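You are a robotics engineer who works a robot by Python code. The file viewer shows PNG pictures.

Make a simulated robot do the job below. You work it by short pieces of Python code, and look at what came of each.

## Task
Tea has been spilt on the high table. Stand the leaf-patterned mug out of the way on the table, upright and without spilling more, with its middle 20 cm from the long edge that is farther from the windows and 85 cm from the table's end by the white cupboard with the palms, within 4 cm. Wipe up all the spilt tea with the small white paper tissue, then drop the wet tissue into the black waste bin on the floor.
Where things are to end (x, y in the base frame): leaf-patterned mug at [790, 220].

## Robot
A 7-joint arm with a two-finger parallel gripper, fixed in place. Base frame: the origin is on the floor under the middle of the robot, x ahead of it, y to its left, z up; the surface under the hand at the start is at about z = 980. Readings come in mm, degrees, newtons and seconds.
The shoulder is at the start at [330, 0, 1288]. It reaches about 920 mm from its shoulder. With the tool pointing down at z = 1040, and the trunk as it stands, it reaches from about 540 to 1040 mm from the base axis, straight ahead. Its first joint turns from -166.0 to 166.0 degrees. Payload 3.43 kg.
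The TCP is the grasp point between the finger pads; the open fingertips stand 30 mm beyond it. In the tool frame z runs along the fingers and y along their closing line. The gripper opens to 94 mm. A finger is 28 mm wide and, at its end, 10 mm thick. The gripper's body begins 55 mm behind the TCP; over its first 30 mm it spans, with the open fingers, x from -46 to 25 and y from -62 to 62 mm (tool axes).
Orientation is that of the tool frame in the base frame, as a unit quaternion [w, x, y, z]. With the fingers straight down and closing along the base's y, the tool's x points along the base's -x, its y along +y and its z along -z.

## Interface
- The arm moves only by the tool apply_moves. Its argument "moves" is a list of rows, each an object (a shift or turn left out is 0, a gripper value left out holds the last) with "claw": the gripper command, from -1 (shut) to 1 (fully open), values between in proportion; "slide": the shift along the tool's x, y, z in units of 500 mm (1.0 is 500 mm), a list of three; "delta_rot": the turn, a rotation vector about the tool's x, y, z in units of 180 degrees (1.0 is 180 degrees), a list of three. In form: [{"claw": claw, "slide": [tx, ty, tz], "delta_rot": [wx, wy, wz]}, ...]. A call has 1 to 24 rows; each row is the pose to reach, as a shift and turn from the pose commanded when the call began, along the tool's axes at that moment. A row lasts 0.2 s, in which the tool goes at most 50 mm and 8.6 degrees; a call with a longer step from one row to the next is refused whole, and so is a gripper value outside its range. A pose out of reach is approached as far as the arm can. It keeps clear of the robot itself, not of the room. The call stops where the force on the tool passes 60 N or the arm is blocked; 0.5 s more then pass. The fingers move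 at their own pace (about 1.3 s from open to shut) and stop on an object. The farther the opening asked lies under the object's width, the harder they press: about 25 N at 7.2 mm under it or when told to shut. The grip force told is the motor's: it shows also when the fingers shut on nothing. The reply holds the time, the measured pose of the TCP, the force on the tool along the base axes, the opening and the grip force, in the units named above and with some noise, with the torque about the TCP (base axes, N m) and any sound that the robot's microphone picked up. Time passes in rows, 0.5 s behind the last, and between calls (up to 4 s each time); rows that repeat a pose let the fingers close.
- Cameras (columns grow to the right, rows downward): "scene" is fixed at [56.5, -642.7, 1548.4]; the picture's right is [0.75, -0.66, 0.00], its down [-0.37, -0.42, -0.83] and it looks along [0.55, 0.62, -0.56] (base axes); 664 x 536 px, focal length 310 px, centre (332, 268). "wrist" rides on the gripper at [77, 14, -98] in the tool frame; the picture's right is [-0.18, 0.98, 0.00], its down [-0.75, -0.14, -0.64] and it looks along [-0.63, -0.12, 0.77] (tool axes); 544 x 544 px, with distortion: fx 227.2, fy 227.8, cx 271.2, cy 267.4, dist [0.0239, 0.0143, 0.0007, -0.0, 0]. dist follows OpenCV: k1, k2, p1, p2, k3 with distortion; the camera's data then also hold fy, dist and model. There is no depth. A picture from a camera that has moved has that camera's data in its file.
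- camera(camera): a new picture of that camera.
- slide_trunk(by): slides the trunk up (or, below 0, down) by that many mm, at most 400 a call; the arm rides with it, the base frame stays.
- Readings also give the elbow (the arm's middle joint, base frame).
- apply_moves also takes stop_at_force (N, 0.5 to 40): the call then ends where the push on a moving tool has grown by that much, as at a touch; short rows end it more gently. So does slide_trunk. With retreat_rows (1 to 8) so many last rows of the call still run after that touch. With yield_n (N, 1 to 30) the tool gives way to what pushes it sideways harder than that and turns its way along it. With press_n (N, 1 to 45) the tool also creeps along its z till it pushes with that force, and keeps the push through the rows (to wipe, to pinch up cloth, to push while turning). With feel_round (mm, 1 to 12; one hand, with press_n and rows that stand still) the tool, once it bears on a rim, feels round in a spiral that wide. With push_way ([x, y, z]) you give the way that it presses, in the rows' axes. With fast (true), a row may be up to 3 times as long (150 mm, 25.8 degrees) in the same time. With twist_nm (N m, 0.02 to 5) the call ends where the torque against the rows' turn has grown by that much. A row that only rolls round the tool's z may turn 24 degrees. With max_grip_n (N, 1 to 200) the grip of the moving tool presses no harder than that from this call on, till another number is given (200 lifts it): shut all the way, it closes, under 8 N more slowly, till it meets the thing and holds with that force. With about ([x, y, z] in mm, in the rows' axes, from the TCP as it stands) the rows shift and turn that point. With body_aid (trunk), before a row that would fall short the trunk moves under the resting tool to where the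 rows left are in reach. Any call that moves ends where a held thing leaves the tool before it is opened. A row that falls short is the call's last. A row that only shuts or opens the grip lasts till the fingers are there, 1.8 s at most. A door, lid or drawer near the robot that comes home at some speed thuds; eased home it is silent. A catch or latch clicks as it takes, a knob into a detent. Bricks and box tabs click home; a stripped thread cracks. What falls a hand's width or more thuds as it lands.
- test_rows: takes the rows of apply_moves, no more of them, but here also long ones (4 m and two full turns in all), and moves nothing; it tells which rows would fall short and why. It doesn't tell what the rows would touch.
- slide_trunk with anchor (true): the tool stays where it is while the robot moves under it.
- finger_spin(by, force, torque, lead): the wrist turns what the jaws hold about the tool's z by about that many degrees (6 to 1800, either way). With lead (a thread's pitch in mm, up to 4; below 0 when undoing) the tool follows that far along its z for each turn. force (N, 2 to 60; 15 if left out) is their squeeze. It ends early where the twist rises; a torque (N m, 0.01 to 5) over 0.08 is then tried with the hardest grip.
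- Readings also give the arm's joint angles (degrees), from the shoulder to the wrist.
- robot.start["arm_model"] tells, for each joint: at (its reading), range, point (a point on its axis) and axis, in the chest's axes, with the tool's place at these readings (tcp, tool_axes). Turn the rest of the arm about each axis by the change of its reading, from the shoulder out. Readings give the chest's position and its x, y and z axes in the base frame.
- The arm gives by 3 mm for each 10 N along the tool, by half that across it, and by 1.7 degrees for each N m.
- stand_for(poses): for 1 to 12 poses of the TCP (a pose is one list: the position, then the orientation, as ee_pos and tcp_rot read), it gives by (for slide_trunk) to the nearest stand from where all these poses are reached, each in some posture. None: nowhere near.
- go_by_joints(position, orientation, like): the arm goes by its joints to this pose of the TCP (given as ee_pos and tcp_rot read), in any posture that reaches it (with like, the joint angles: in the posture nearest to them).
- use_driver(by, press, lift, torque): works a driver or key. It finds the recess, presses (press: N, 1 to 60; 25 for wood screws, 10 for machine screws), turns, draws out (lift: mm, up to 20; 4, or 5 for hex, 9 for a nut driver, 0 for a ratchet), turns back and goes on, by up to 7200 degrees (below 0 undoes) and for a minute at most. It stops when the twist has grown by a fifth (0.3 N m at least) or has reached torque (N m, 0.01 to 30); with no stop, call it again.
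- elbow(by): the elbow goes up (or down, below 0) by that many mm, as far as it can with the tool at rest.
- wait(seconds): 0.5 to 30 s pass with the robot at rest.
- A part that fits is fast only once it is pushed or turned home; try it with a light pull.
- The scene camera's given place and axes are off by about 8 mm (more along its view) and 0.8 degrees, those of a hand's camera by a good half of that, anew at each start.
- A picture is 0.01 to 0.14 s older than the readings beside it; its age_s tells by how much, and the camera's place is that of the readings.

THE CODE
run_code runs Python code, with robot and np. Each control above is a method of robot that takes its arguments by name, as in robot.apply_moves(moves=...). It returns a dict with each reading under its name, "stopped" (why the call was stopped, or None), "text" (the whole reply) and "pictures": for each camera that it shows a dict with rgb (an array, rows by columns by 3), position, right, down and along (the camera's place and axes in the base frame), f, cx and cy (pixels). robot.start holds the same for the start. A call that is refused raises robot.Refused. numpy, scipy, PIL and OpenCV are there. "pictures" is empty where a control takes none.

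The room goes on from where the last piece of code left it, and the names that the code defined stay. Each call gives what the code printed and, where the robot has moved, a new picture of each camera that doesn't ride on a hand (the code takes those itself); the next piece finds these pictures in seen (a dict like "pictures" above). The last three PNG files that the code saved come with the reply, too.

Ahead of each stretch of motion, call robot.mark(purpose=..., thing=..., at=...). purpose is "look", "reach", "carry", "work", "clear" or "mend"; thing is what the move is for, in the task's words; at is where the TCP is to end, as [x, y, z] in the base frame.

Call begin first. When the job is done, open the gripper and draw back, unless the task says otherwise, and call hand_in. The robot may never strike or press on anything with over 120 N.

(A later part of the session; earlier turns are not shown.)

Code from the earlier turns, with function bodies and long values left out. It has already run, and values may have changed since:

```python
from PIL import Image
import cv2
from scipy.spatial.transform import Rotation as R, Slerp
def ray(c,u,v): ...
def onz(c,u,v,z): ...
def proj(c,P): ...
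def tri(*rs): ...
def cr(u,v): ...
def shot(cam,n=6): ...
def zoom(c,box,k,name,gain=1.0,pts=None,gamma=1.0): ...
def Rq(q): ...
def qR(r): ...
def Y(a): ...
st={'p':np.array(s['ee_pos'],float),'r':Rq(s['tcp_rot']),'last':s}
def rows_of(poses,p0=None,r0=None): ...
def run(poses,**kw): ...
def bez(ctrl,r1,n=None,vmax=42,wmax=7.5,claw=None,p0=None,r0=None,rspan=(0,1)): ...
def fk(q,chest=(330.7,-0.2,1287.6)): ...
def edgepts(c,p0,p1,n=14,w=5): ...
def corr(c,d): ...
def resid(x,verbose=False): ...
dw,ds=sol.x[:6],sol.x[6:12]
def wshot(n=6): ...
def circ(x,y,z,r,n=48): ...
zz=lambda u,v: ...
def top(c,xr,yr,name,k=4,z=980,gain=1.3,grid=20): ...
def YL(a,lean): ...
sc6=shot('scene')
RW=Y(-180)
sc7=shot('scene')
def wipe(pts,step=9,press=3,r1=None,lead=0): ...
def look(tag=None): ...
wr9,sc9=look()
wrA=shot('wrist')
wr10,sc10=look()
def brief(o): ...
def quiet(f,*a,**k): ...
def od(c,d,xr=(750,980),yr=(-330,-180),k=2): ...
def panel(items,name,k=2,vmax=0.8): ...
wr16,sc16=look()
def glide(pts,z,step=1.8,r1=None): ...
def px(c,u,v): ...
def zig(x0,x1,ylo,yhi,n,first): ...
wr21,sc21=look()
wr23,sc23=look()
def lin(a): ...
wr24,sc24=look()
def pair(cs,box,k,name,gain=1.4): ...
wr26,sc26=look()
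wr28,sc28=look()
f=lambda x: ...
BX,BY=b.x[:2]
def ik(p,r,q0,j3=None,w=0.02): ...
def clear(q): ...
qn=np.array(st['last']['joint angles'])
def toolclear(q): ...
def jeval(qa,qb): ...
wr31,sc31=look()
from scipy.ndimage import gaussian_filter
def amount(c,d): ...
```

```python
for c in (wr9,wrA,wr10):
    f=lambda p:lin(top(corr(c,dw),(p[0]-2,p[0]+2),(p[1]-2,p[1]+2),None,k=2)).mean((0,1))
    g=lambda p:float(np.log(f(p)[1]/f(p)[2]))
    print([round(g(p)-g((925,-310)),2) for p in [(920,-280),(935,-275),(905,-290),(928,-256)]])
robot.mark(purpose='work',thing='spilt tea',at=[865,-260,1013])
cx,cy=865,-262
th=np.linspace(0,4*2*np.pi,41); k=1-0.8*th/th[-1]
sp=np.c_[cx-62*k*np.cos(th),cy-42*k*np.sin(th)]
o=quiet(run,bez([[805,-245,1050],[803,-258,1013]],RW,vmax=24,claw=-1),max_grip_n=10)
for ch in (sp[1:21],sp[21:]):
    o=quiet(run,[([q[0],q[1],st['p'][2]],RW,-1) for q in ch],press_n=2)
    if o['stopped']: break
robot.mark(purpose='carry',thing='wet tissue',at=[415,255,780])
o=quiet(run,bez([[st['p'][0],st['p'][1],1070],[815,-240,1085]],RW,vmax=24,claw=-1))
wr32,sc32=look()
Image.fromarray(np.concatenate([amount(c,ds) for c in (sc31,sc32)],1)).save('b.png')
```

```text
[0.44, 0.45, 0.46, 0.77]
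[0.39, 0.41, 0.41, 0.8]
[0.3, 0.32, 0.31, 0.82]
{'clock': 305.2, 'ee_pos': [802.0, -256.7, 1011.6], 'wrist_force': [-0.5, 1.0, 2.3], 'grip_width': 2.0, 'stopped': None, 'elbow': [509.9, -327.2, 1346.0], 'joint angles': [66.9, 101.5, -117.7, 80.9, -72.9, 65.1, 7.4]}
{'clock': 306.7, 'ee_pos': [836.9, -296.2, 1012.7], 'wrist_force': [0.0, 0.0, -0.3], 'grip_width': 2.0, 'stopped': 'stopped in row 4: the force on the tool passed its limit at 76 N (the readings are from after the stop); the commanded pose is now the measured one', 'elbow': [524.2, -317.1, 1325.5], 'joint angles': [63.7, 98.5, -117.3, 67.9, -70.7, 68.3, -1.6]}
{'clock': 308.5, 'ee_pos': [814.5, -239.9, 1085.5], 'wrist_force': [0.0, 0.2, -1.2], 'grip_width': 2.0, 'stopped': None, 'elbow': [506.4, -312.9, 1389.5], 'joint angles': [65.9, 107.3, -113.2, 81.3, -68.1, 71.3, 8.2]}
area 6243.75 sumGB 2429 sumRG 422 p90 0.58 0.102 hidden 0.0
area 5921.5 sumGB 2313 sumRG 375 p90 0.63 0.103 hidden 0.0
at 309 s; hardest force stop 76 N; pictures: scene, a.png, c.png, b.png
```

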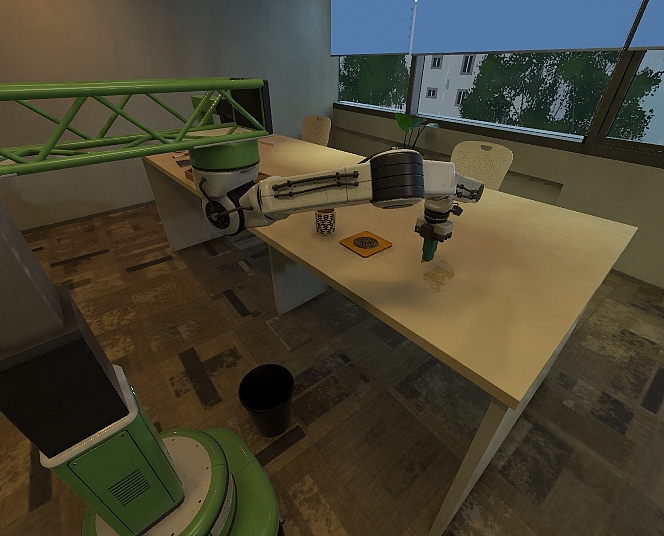

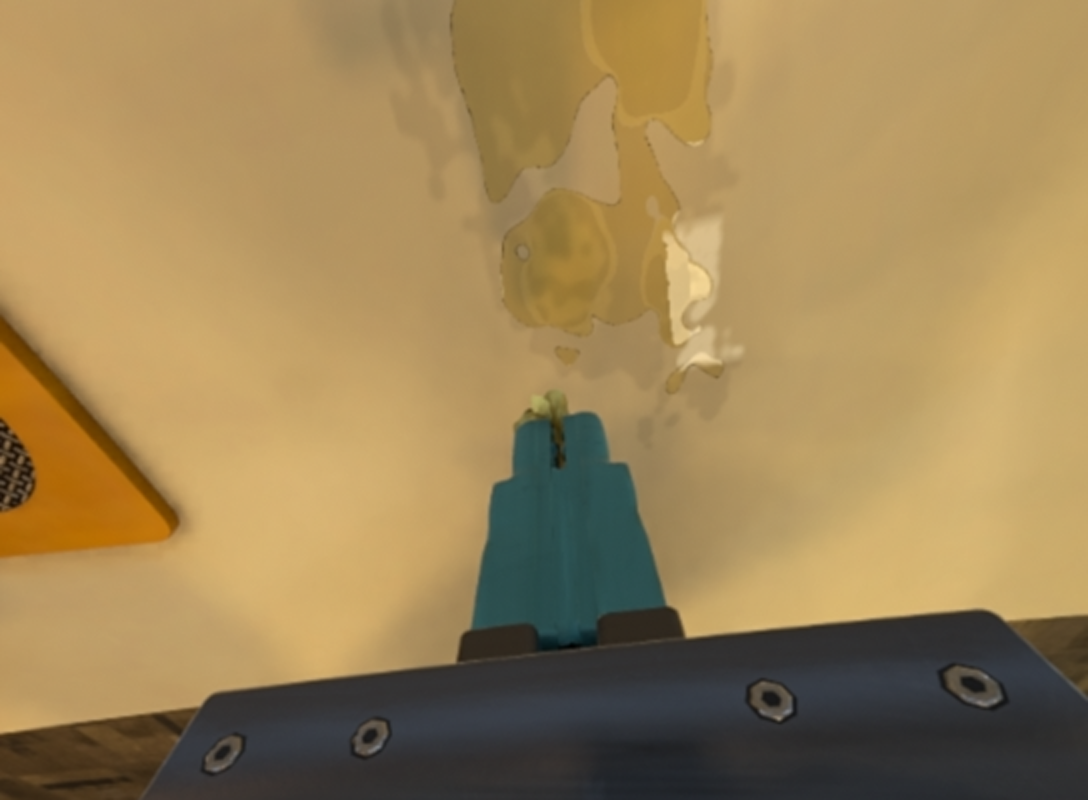

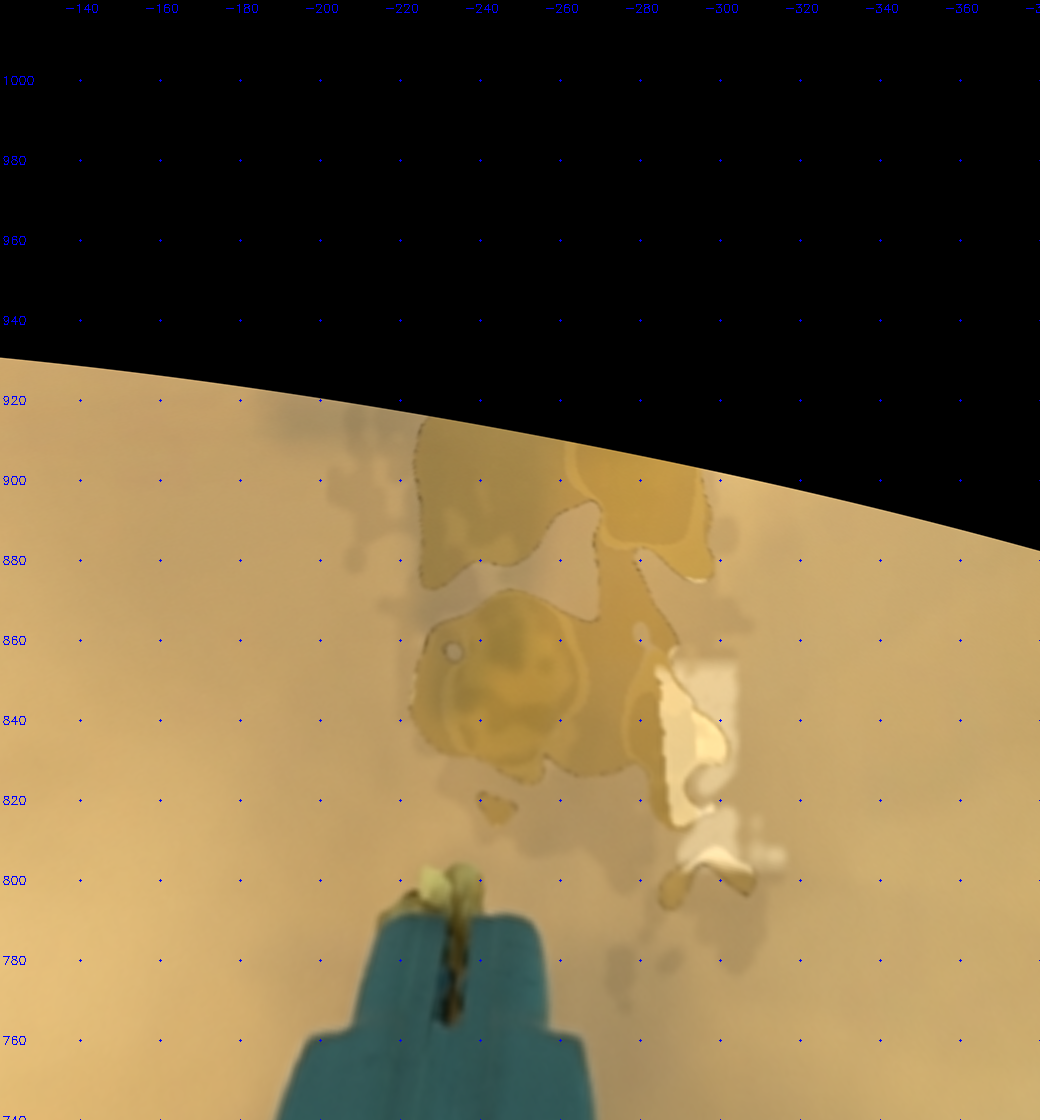

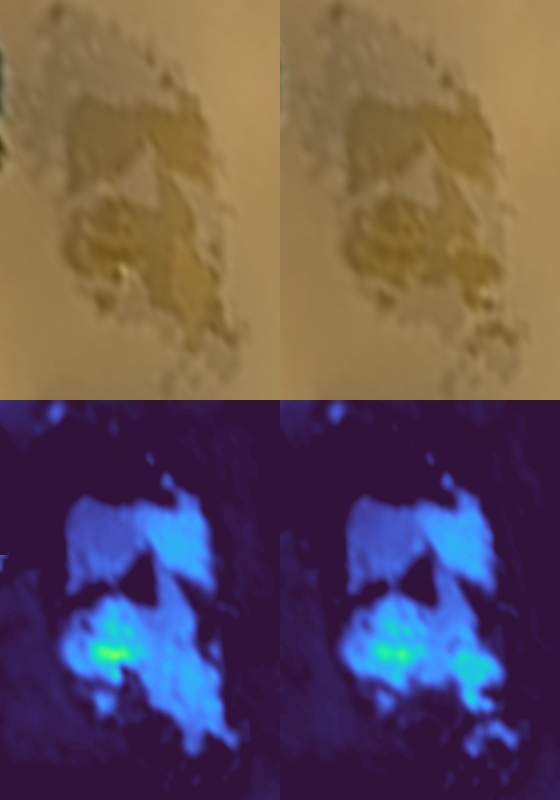

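```python
import time
def wamt(c):
    im=top(corr(c,dw),(785,900),(-325,-205),None,k=3); L=lin(gaussian_filter(im,(1,1,0))); m=np.log(L[...,1]/L[...,2]); return m,im
wE0=shot('wrist',10); sE0=shot('scene',10)
t0=time.time(); o=quiet(robot.wait,seconds=30); print('wall',time.time()-t0)
wE1=shot('wrist',10); sE1=shot('scene',10)
m0,i0=wamt(wE0);m1,i1=wamt(wE1)
ok=(i0[...,0]>80)&(i1[...,0]>80)
ref=np.median(m0[60:300,:20]); 
print('sum0',np.clip(m0-ref,0,None)[ok&(m0-ref>0.15)].sum()/9,'change',((m1-m0)-np.median((m1-m0)[60:300,:20]))[ok].sum()/9)
Image.fromarray(np.concatenate([np.clip(i0*1.3,0,255).astype(np.uint8),np.clip(i1*1.3,0,255).astype(np.uint8),cv2.applyColorMap((np.clip((m1-m0)/0.4+0.5,0,1)*255).astype(np.uint8),cv2.COLORMAP_TURBO)[...,::-1]],1)).save('a.png')
Image.fromarray(np.concatenate([amount(c,ds) for c in (sE0,sE1)],1)).save('b.png')
```

```text
{'clock': 339.0, 'ee_pos': [814.6, -240.0, 1085.5], 'wrist_force': [-0.1, -0.4, -0.7], 'grip_width': 2.0, 'stopped': None, 'elbow': [506.4, -312.9, 1389.5], 'joint angles': [65.9, 107.3, -113.2, 81.3, -68.2, 71.3, 8.2]}
wall 232.882586479187
sum0 1994.2612 change -10.693192
area 5902.0 sumGB 2316 sumRG 386 p90 0.63 0.103 hidden 0.0
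area 5855.0 sumGB 2283 sumRG 405 p90 0.63 0.107 hidden 0.0
at 339 s; pictures: scene, a.png, b.png
```

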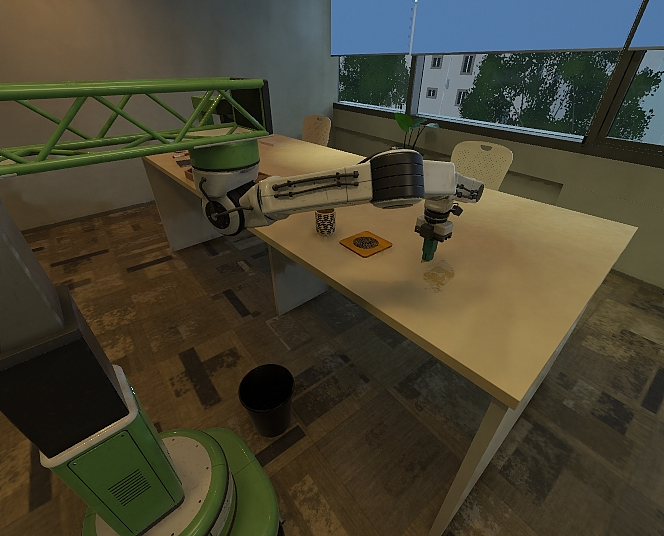

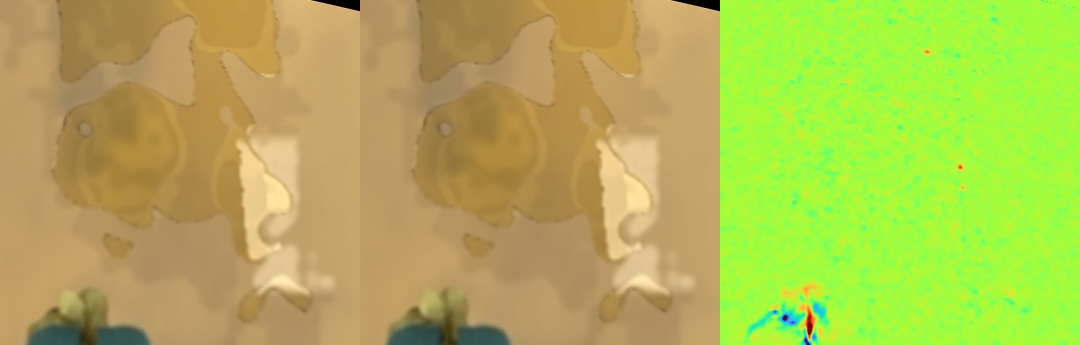

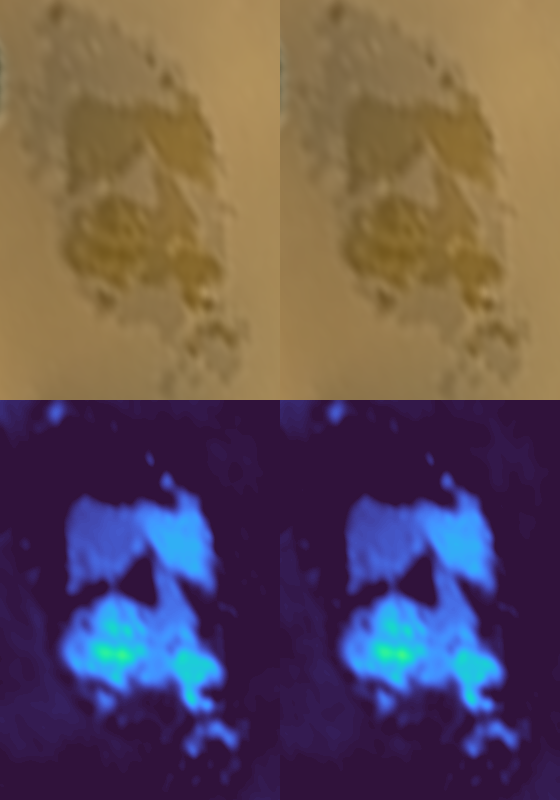

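```python
RS=R.from_euler('x',20,degrees=True)*RW
def scrape(x0,y0,x1,y1,r=RS,press=2.5,step=3,dwell=12):
    pw=r.inv().apply([0,0,-1]).tolist()
    o=run(bez([[x0,y0-4,1060],[x0,y0,1018]],r,vmax=26,claw=-1))
    if o['stopped']: return o
    o=run([([x0,y0,z],r,-1) for z in (1015.5,1013.5,1012,1010.5,1009,1007.5,1006)],stop_at_force=2); 
    n=int(np.hypot(x1-x0,y1-y0)/step); pts=list(np.linspace([x0,y0],[x1,y1],n+1)[1:])+[np.array([x1,y1])]*dwell
    k=int(np.ceil(len(pts)/24)); m=int(np.ceil(len(pts)/k))
    for i in range(0,len(pts),m):
        o=run([([q[0],q[1],st['p'][2]],r,-1) for q in pts[i:i+m]],press_n=press,push_way=pw)
        if o['stopped']: break
    return o
robot.mark(purpose='work',thing='spilt tea',at=[901,-238,1011])
print(robot.test_rows(moves=rows_of([([901,-304,1012],RS),([901,-238,1012],RS)]))['text'])
o=quiet(scrape,901,-304,901,-238)
wF=shot('wrist'); sF=shot('scene')
o=quiet(run,bez([[901,-240,1055],[845,-300,1060]],RS,vmax=22,claw=-1))
wr33,sc33=look()
Image.fromarray(np.concatenate([amount(c,ds) for c in (sE1,sF,sc33)],1)).save('b.png')
zoom(wF,(0,0,544,400),2,'a.png',1.2);
```

```text
every row is in reach
{'clock': 349.7, 'ee_pos': [899.6, -235.9, 1012.0], 'wrist_force': [-1.1, 0.3, 3.9], 'grip_width': 2.1, 'stopped': None, 'elbow': [573.5, -279.3, 1265.4], 'joint angles': [54.3, 88.2, -110.0, 46.7, -56.9, 78.4, -14.1]}
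{'clock': 351.3, 'ee_pos': [845.5, -302.2, 1060.2], 'wrist_force': [-1.4, -0.2, 1.5], 'grip_width': 2.1, 'stopped': None, 'elbow': [520.4, -322.1, 1296.5], 'joint angles': [64.8, 92.9, -108.3, 53.7, -56.8, 82.3, -16.9]}
area 5855.0 sumGB 2283 sumRG 405 p90 0.63 0.107 hidden 0.0
area 5304.75 sumGB 2081 sumRG 457 p90 0.67 0.145 hidden 994.5
area 5283.0 sumGB 2098 sumRG 333 p90 0.64 0.106 hidden 1349.75
at 352 s; pictures: scene, c.png, b.png, a.png
```

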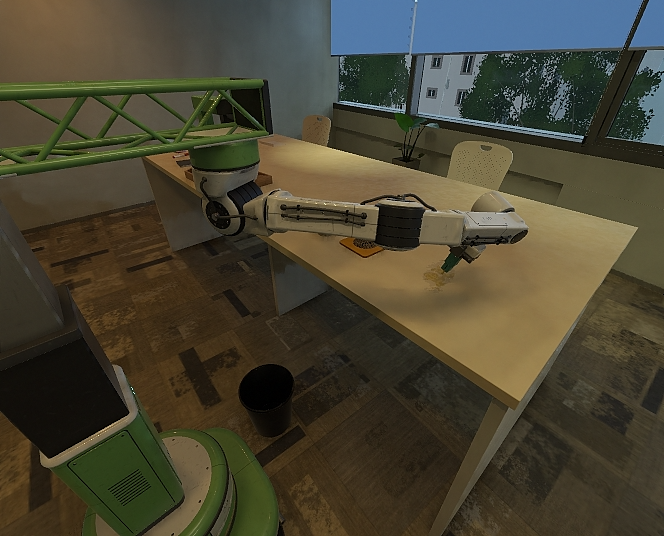

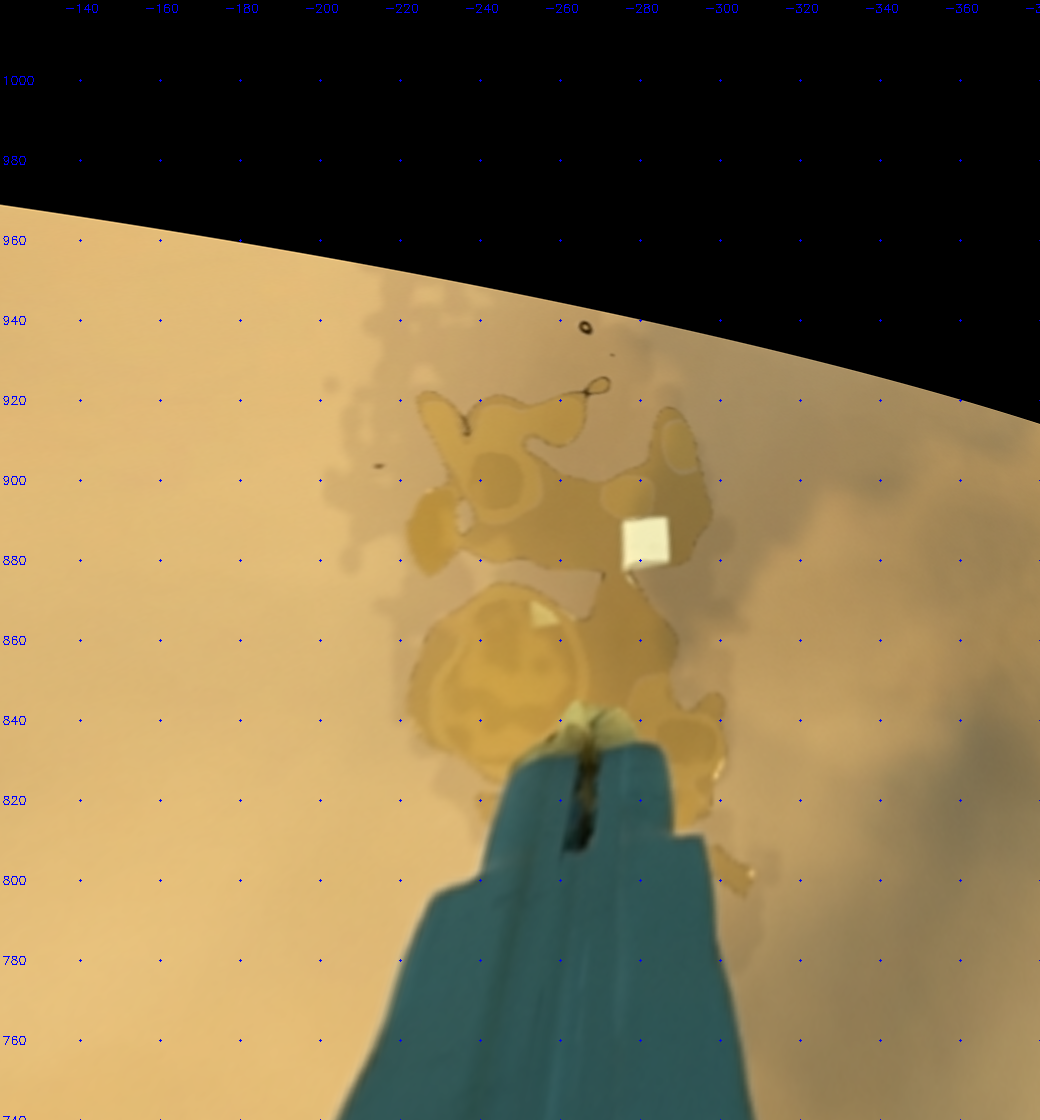

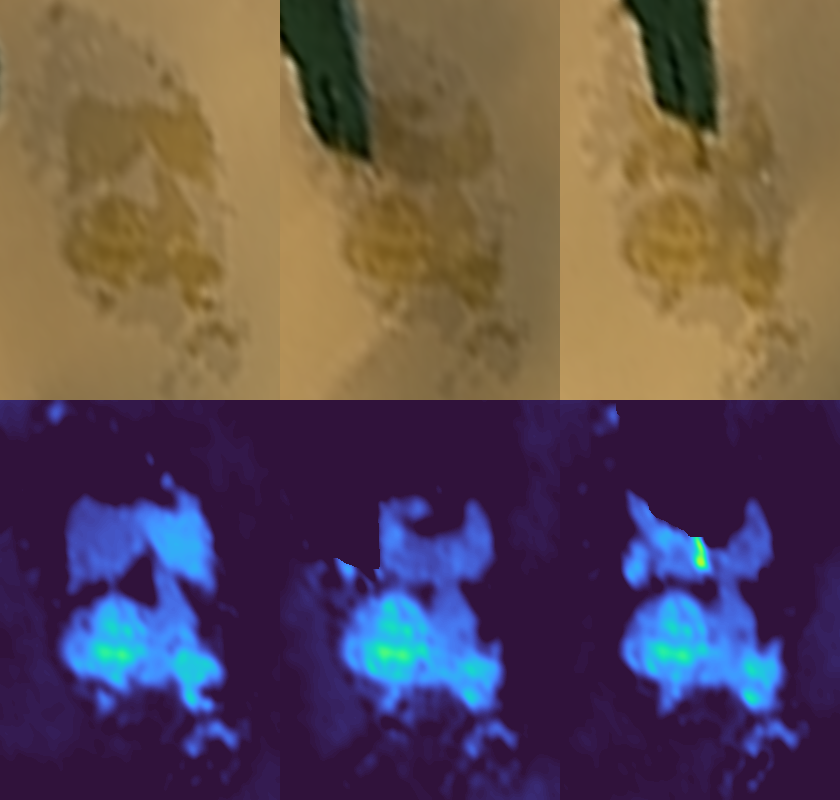

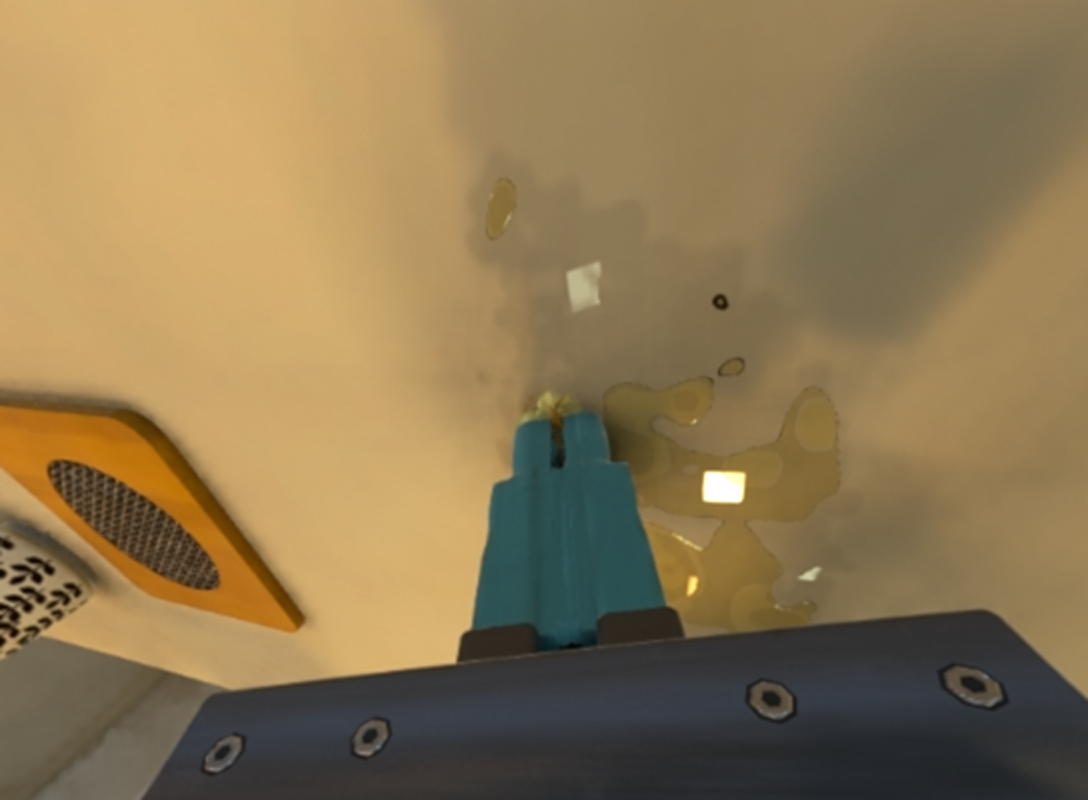

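```python
from scipy.ndimage import grey_opening, binary_dilation
def wam(c,xr=(785,935),show=True):
    k=3; im=top(corr(c,dw),xr,(-320,-205),None,k=k); L=lin(gaussian_filter(im,(1,1,0)))
    bad=binary_dilation((im[...,0]<im[...,1]*1.09)|(im[...,0]<70),iterations=8); gl=binary_dilation(im[...,1]>150,iterations=3)
    # tea tint, with the warm/cool lighting part taken out
    m=np.log(L[...,1]/L[...,2])-1.75*np.log(L[...,0]/L[...,1])
    ok=~bad&~gl; b0=np.percentile(m[ok],25); mask=(m-b0>0.16)&ok
    w=(ok&~binary_dilation(mask,iterations=4)).astype(float); bg=gaussian_filter(m*w,35)/np.maximum(gaussian_filter(w,35),1e-6)
    d=(m-bg)*mask; X=xr[1]-np.arange(d.shape[0])/k
    print('far',round(d[X>877].sum()/k/k),'area',round(mask[X>877].sum()/k/k),'| near',round(d[X<=877].sum()/k/k),'area',round(mask[X<=877].sum()/k/k))
    return np.r_[np.clip(im*1.3,0,255).astype(np.uint8),cv2.applyColorMap((np.clip((m-bg)*ok/0.8,0,1)*255).astype(np.uint8),cv2.COLORMAP_TURBO)[...,::-1]]
Image.fromarray(np.concatenate([wam(c) for c in (wr16,wr24,wr26,wr28,wr33)],1)).save('a.png')
```

```text
far 646 area 1850 | near 1483 area 3463
far 869 area 2369 | near 1139 area 2973
far 882 area 2380 | near 1116 area 2824
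far 885 area 2418 | near 688 area 2128
far 752 area 2095 | near 1025 area 2554
at 352 s; pictures: a.png
```

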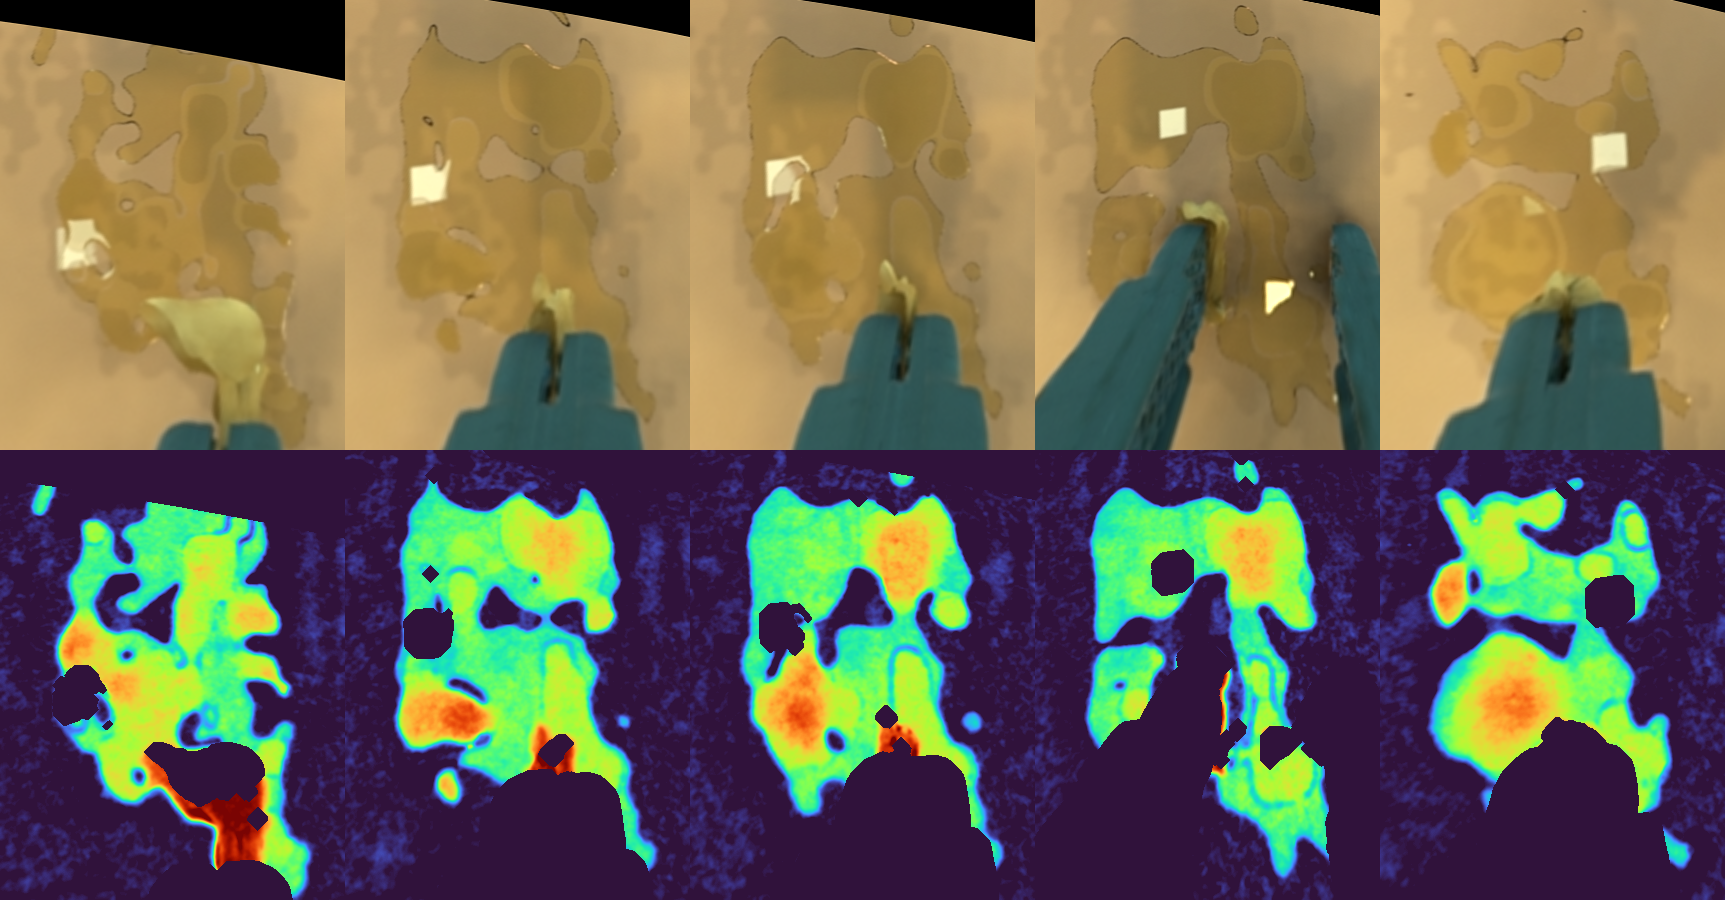

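```python
robot.mark(purpose='carry',thing='wet tissue',at=[420,250,800])
RB=Y(-120)
path=bez([[720,-200,1110],[640,150,1110],[440,245,1100],[420,250,1000]],RB,vmax=42,claw=-1,rspan=(0,0.9))
print(len(path),min(np.linalg.norm(p[0][:2]-[330,0]) for p in path),[p[0] for p in path if 540<p[0][0]<660])
t=robot.test_rows(moves=rows_of(path))['text']; print(t)
if 'every row' in t:
    o=run(path)
    print(clear(np.array(o['joint angles'])))
wr34=shot('wrist'); sc34=shot('scene')
zoom(wr34,(0,0,544,400),2,'a.png',1.4,pts=proj(corr(wr34,dw),np.r_[circ(BX,BY,282,131),[[420,250,282],[420,250,5]]]))
zoom(sc34,(290,170,490,300),6,'b.png',1.5);
```

```text
22 258.73839007424897 [array([ 646.1,    7.2, 1099.2]), array([ 623.7,   42.4, 1098.5]), array([ 600.3,   77. , 1096.7]), array([ 575.6,  110.6, 1093.7]), array([ 549.6,  142.9, 1088.9])]
would fall short: row 17, 18, 19 (row 17: the arm would meet the robot's body; short by 7.0 mm and 1.0 degrees; another posture of the arm reaches the last pose; with body_aid the robot looks for a place from which the rows are in reach)
at 352 s; pictures: scene, a.png, b.png
```

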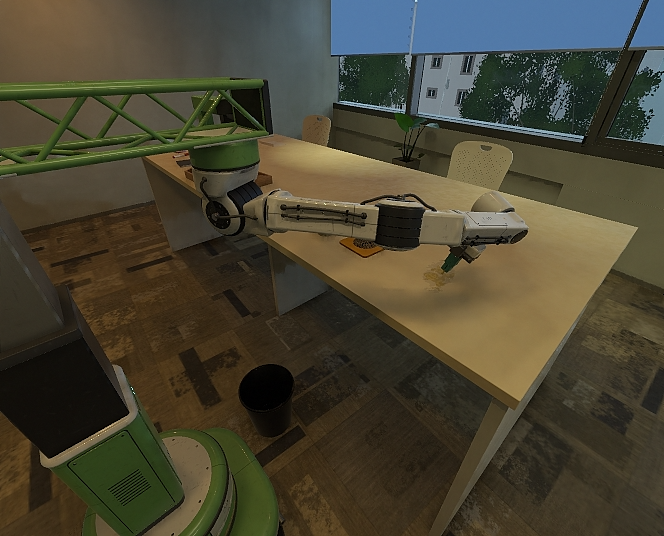

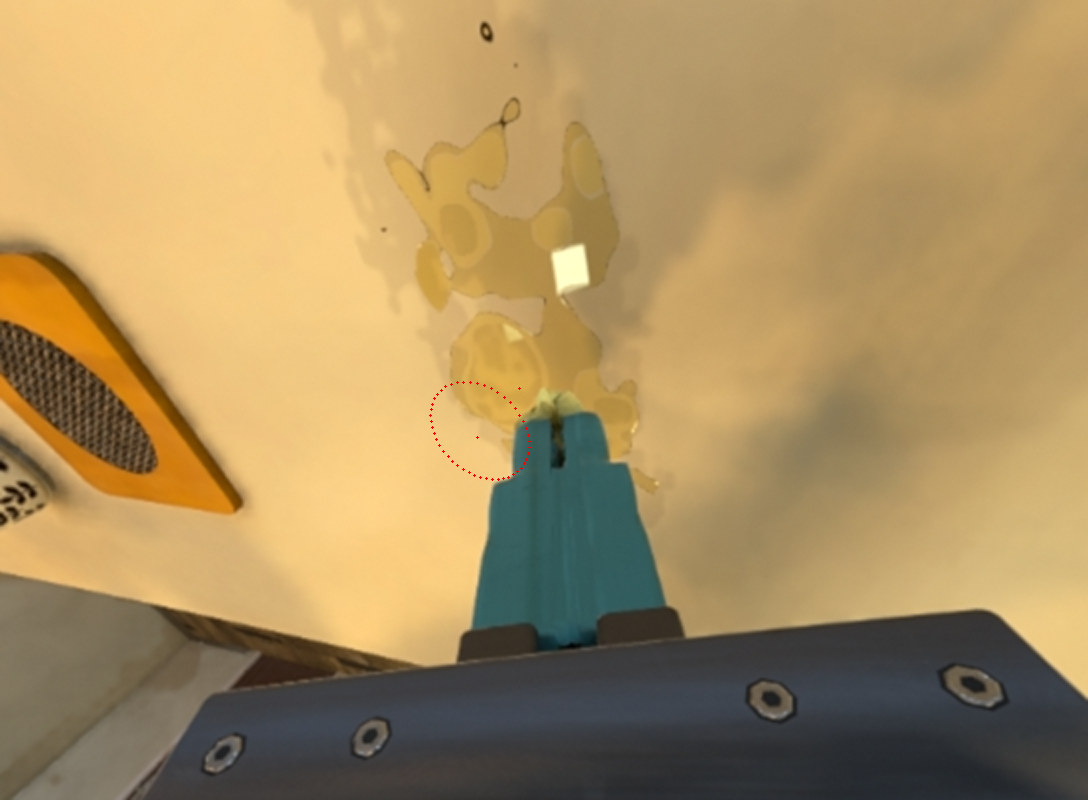

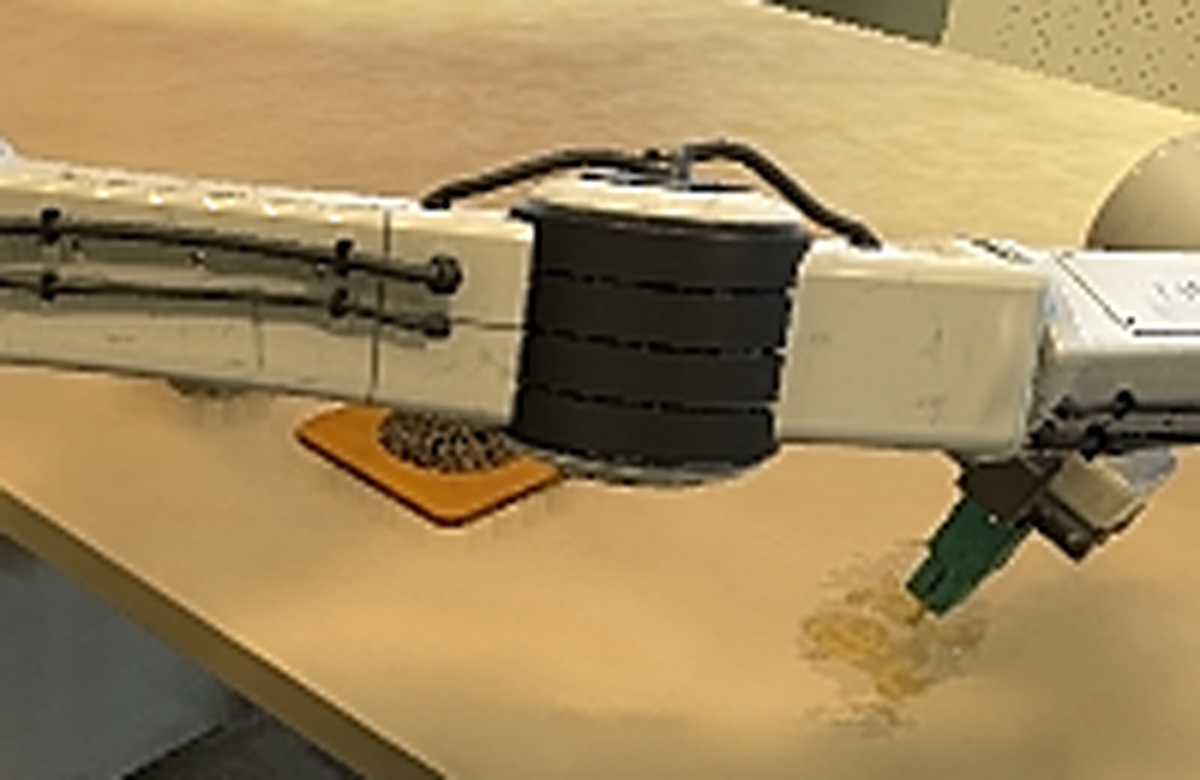

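```python
robot.mark(purpose='carry',thing='wet tissue',at=[420,255,800])
path=bez([[720,-200,1100],[660,190,1100],[470,300,1080],[432,280,1000]],RB,vmax=42,claw=-1,rspan=(0,0.9))
print(len(path),min(np.linalg.norm(p[0][:2]-[330,0]) for p in path),min(np.linalg.norm(p[0][:2]-[791,220]) for p in path),[p[0] for p in path if 540<p[0][0]<660])
t=robot.test_rows(moves=rows_of(path))['text']; print(t)
if 'every row' in t:
    o=run(path)
    print(clear(np.array(o['joint angles'])))
wr34=shot('wrist'); sc34=shot('scene')
zoom(wr34,(0,0,544,400),2,'a.png',1.4,pts=proj(corr(wr34,dw),np.r_[circ(BX,BY,282,131),[[420,250,282],[420,250,5]]]))
zoom(sc34,(290,170,490,300),6,'b.png',1.5); amount(sc34,ds);
```

```text
23 298.0 206.7302211166297 [array([ 651.8,   45.8, 1088.5]), array([ 632.3,   81.8, 1087. ]), array([ 611.7,  117.1, 1084.6]), array([ 589.7,  151.4, 1081.2]), array([ 566. ,  184.5, 1076.3]), array([ 540.4,  215.4, 1069.7])]
every row is in reach
clock: 356.7
ee_pos: [434.0, 279.5, 999.6]
tcp_rot: [0.0, 0.866, 0.5, -0.001]
wrist_force: [0.3, -0.9, -0.1]
torque: [0.0, 0.02, -0.01]
grip_width: 2.1
finger_force: 9.3
joint angles: [-11.9, 99.6, -111.9, 129.4, -96.4, 67.0, 80.8]
elbow: [682.6, 109.5, 1335.6]
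joints allow a turn about the tool's z of: [90.0, -250.0]
trunk travel left (down, up): [-484.0, 126.0]
chest position: [331.0, 0.3, 1289.1]
chest axes: [[1.0, 0.0, -0.0002], [0.0, 1.0, -0.0001], [0.0002, 0.0001, 1.0]]
stops so far: 1, the hardest at 76 N
(222, 263)
area 6108.5 sumGB 2452 sumRG 534 p90 0.63 0.125 hidden 0.0
at 357 s; pictures: scene, a.png, b.png
```

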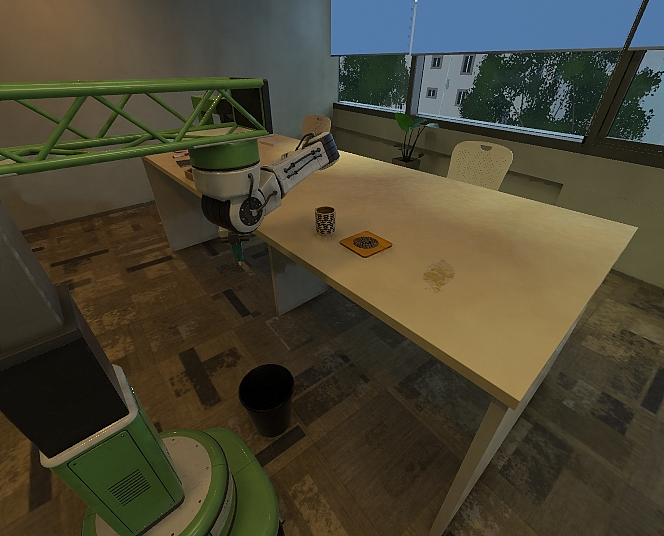

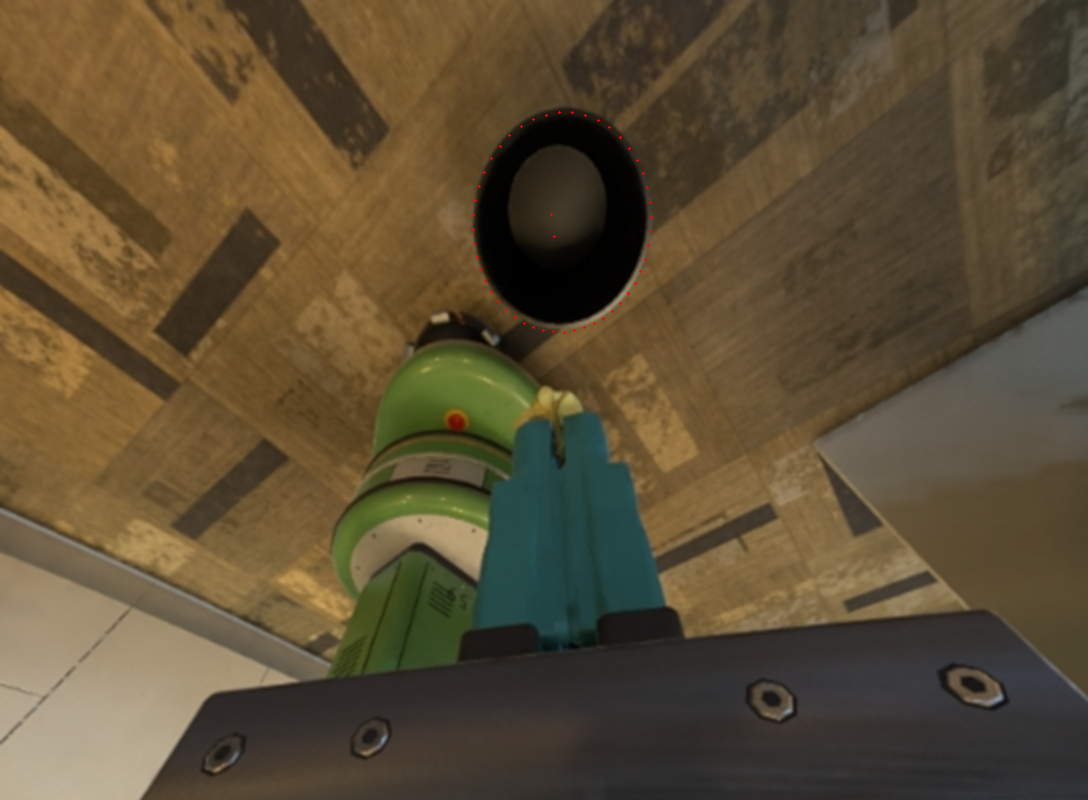

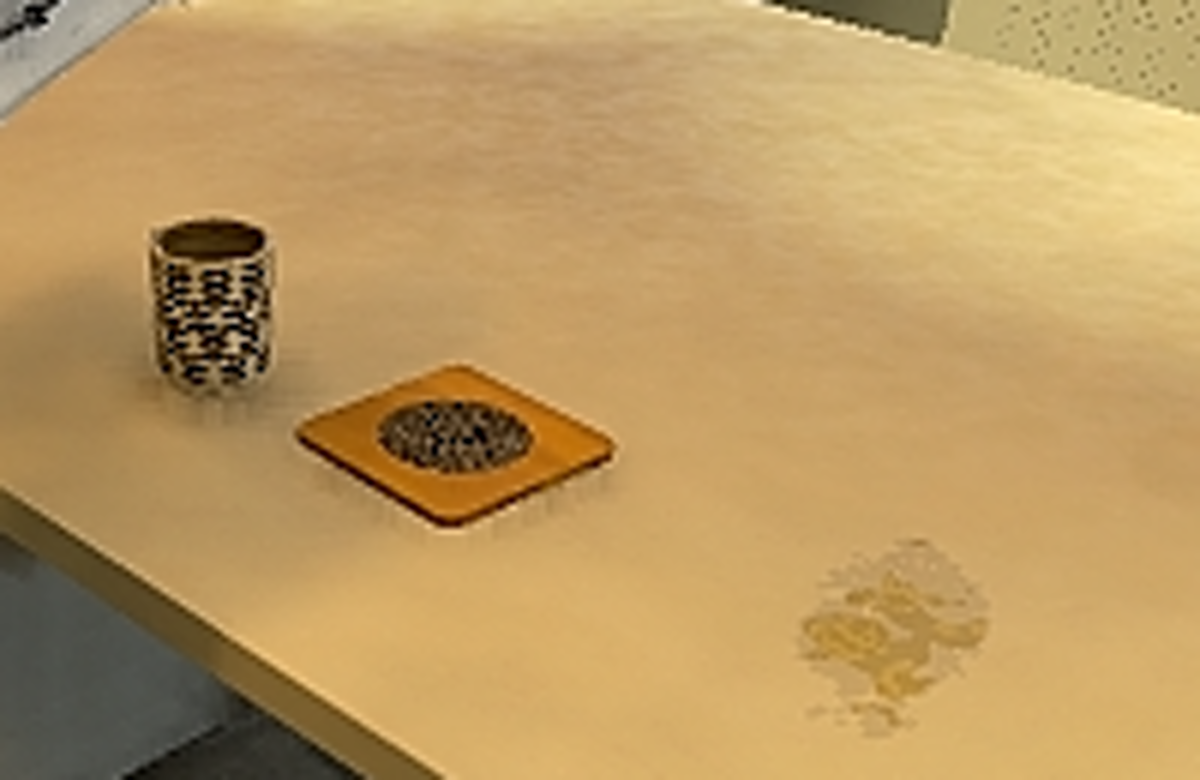

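```python
robot.mark(purpose='work',thing='wet tissue',at=[432,280,1000])
fr=[shot('wrist',8)]; fs=[shot('scene',6)]
for i in range(3):
    o=quiet(run,[(st['p'],RB,-1)]*(1 if i<2 else 8),max_grip_n=200); print(o['finger_force']); fr.append(shot('wrist',8)); fs.append(shot('scene',6))
pair(fr,(245,175,315,260),5,'a.png',1.6); pair(fr,(235,50,330,170),4,'b.png',3.0); pair(fs,(225,235,270,330),8,'c.png',2.2)
```

```text
{'clock': 357.3, 'ee_pos': [434.2, 279.6, 999.3], 'wrist_force': [-0.4, -0.5, 0.7], 'grip_width': 1.5, 'stopped': None, 'elbow': [682.6, 109.5, 1335.6], 'joint angles': [-11.9, 99.6, -111.9, 129.3, -96.4, 67.0, 80.7]}
24.9
{'clock': 357.7, 'ee_pos': [434.2, 279.6, 999.3], 'wrist_force': [-0.4, 0.5, 0.6], 'grip_width': 1.5, 'stopped': None, 'elbow': [682.6, 109.5, 1335.6], 'joint angles': [-11.9, 99.6, -111.9, 129.3, -96.4, 67.0, 80.7]}
25.2
{'clock': 359.4, 'ee_pos': [434.2, 279.6, 999.3], 'wrist_force': [-0.6, 0.1, 0.8], 'grip_width': 1.5, 'stopped': None, 'elbow': [682.6, 109.5, 1335.6], 'joint angles': [-11.8, 99.6, -111.9, 129.3, -96.4, 67.0, 80.7]}
25.3
at 359 s; pictures: scene, a.png, b.png, c.png
```

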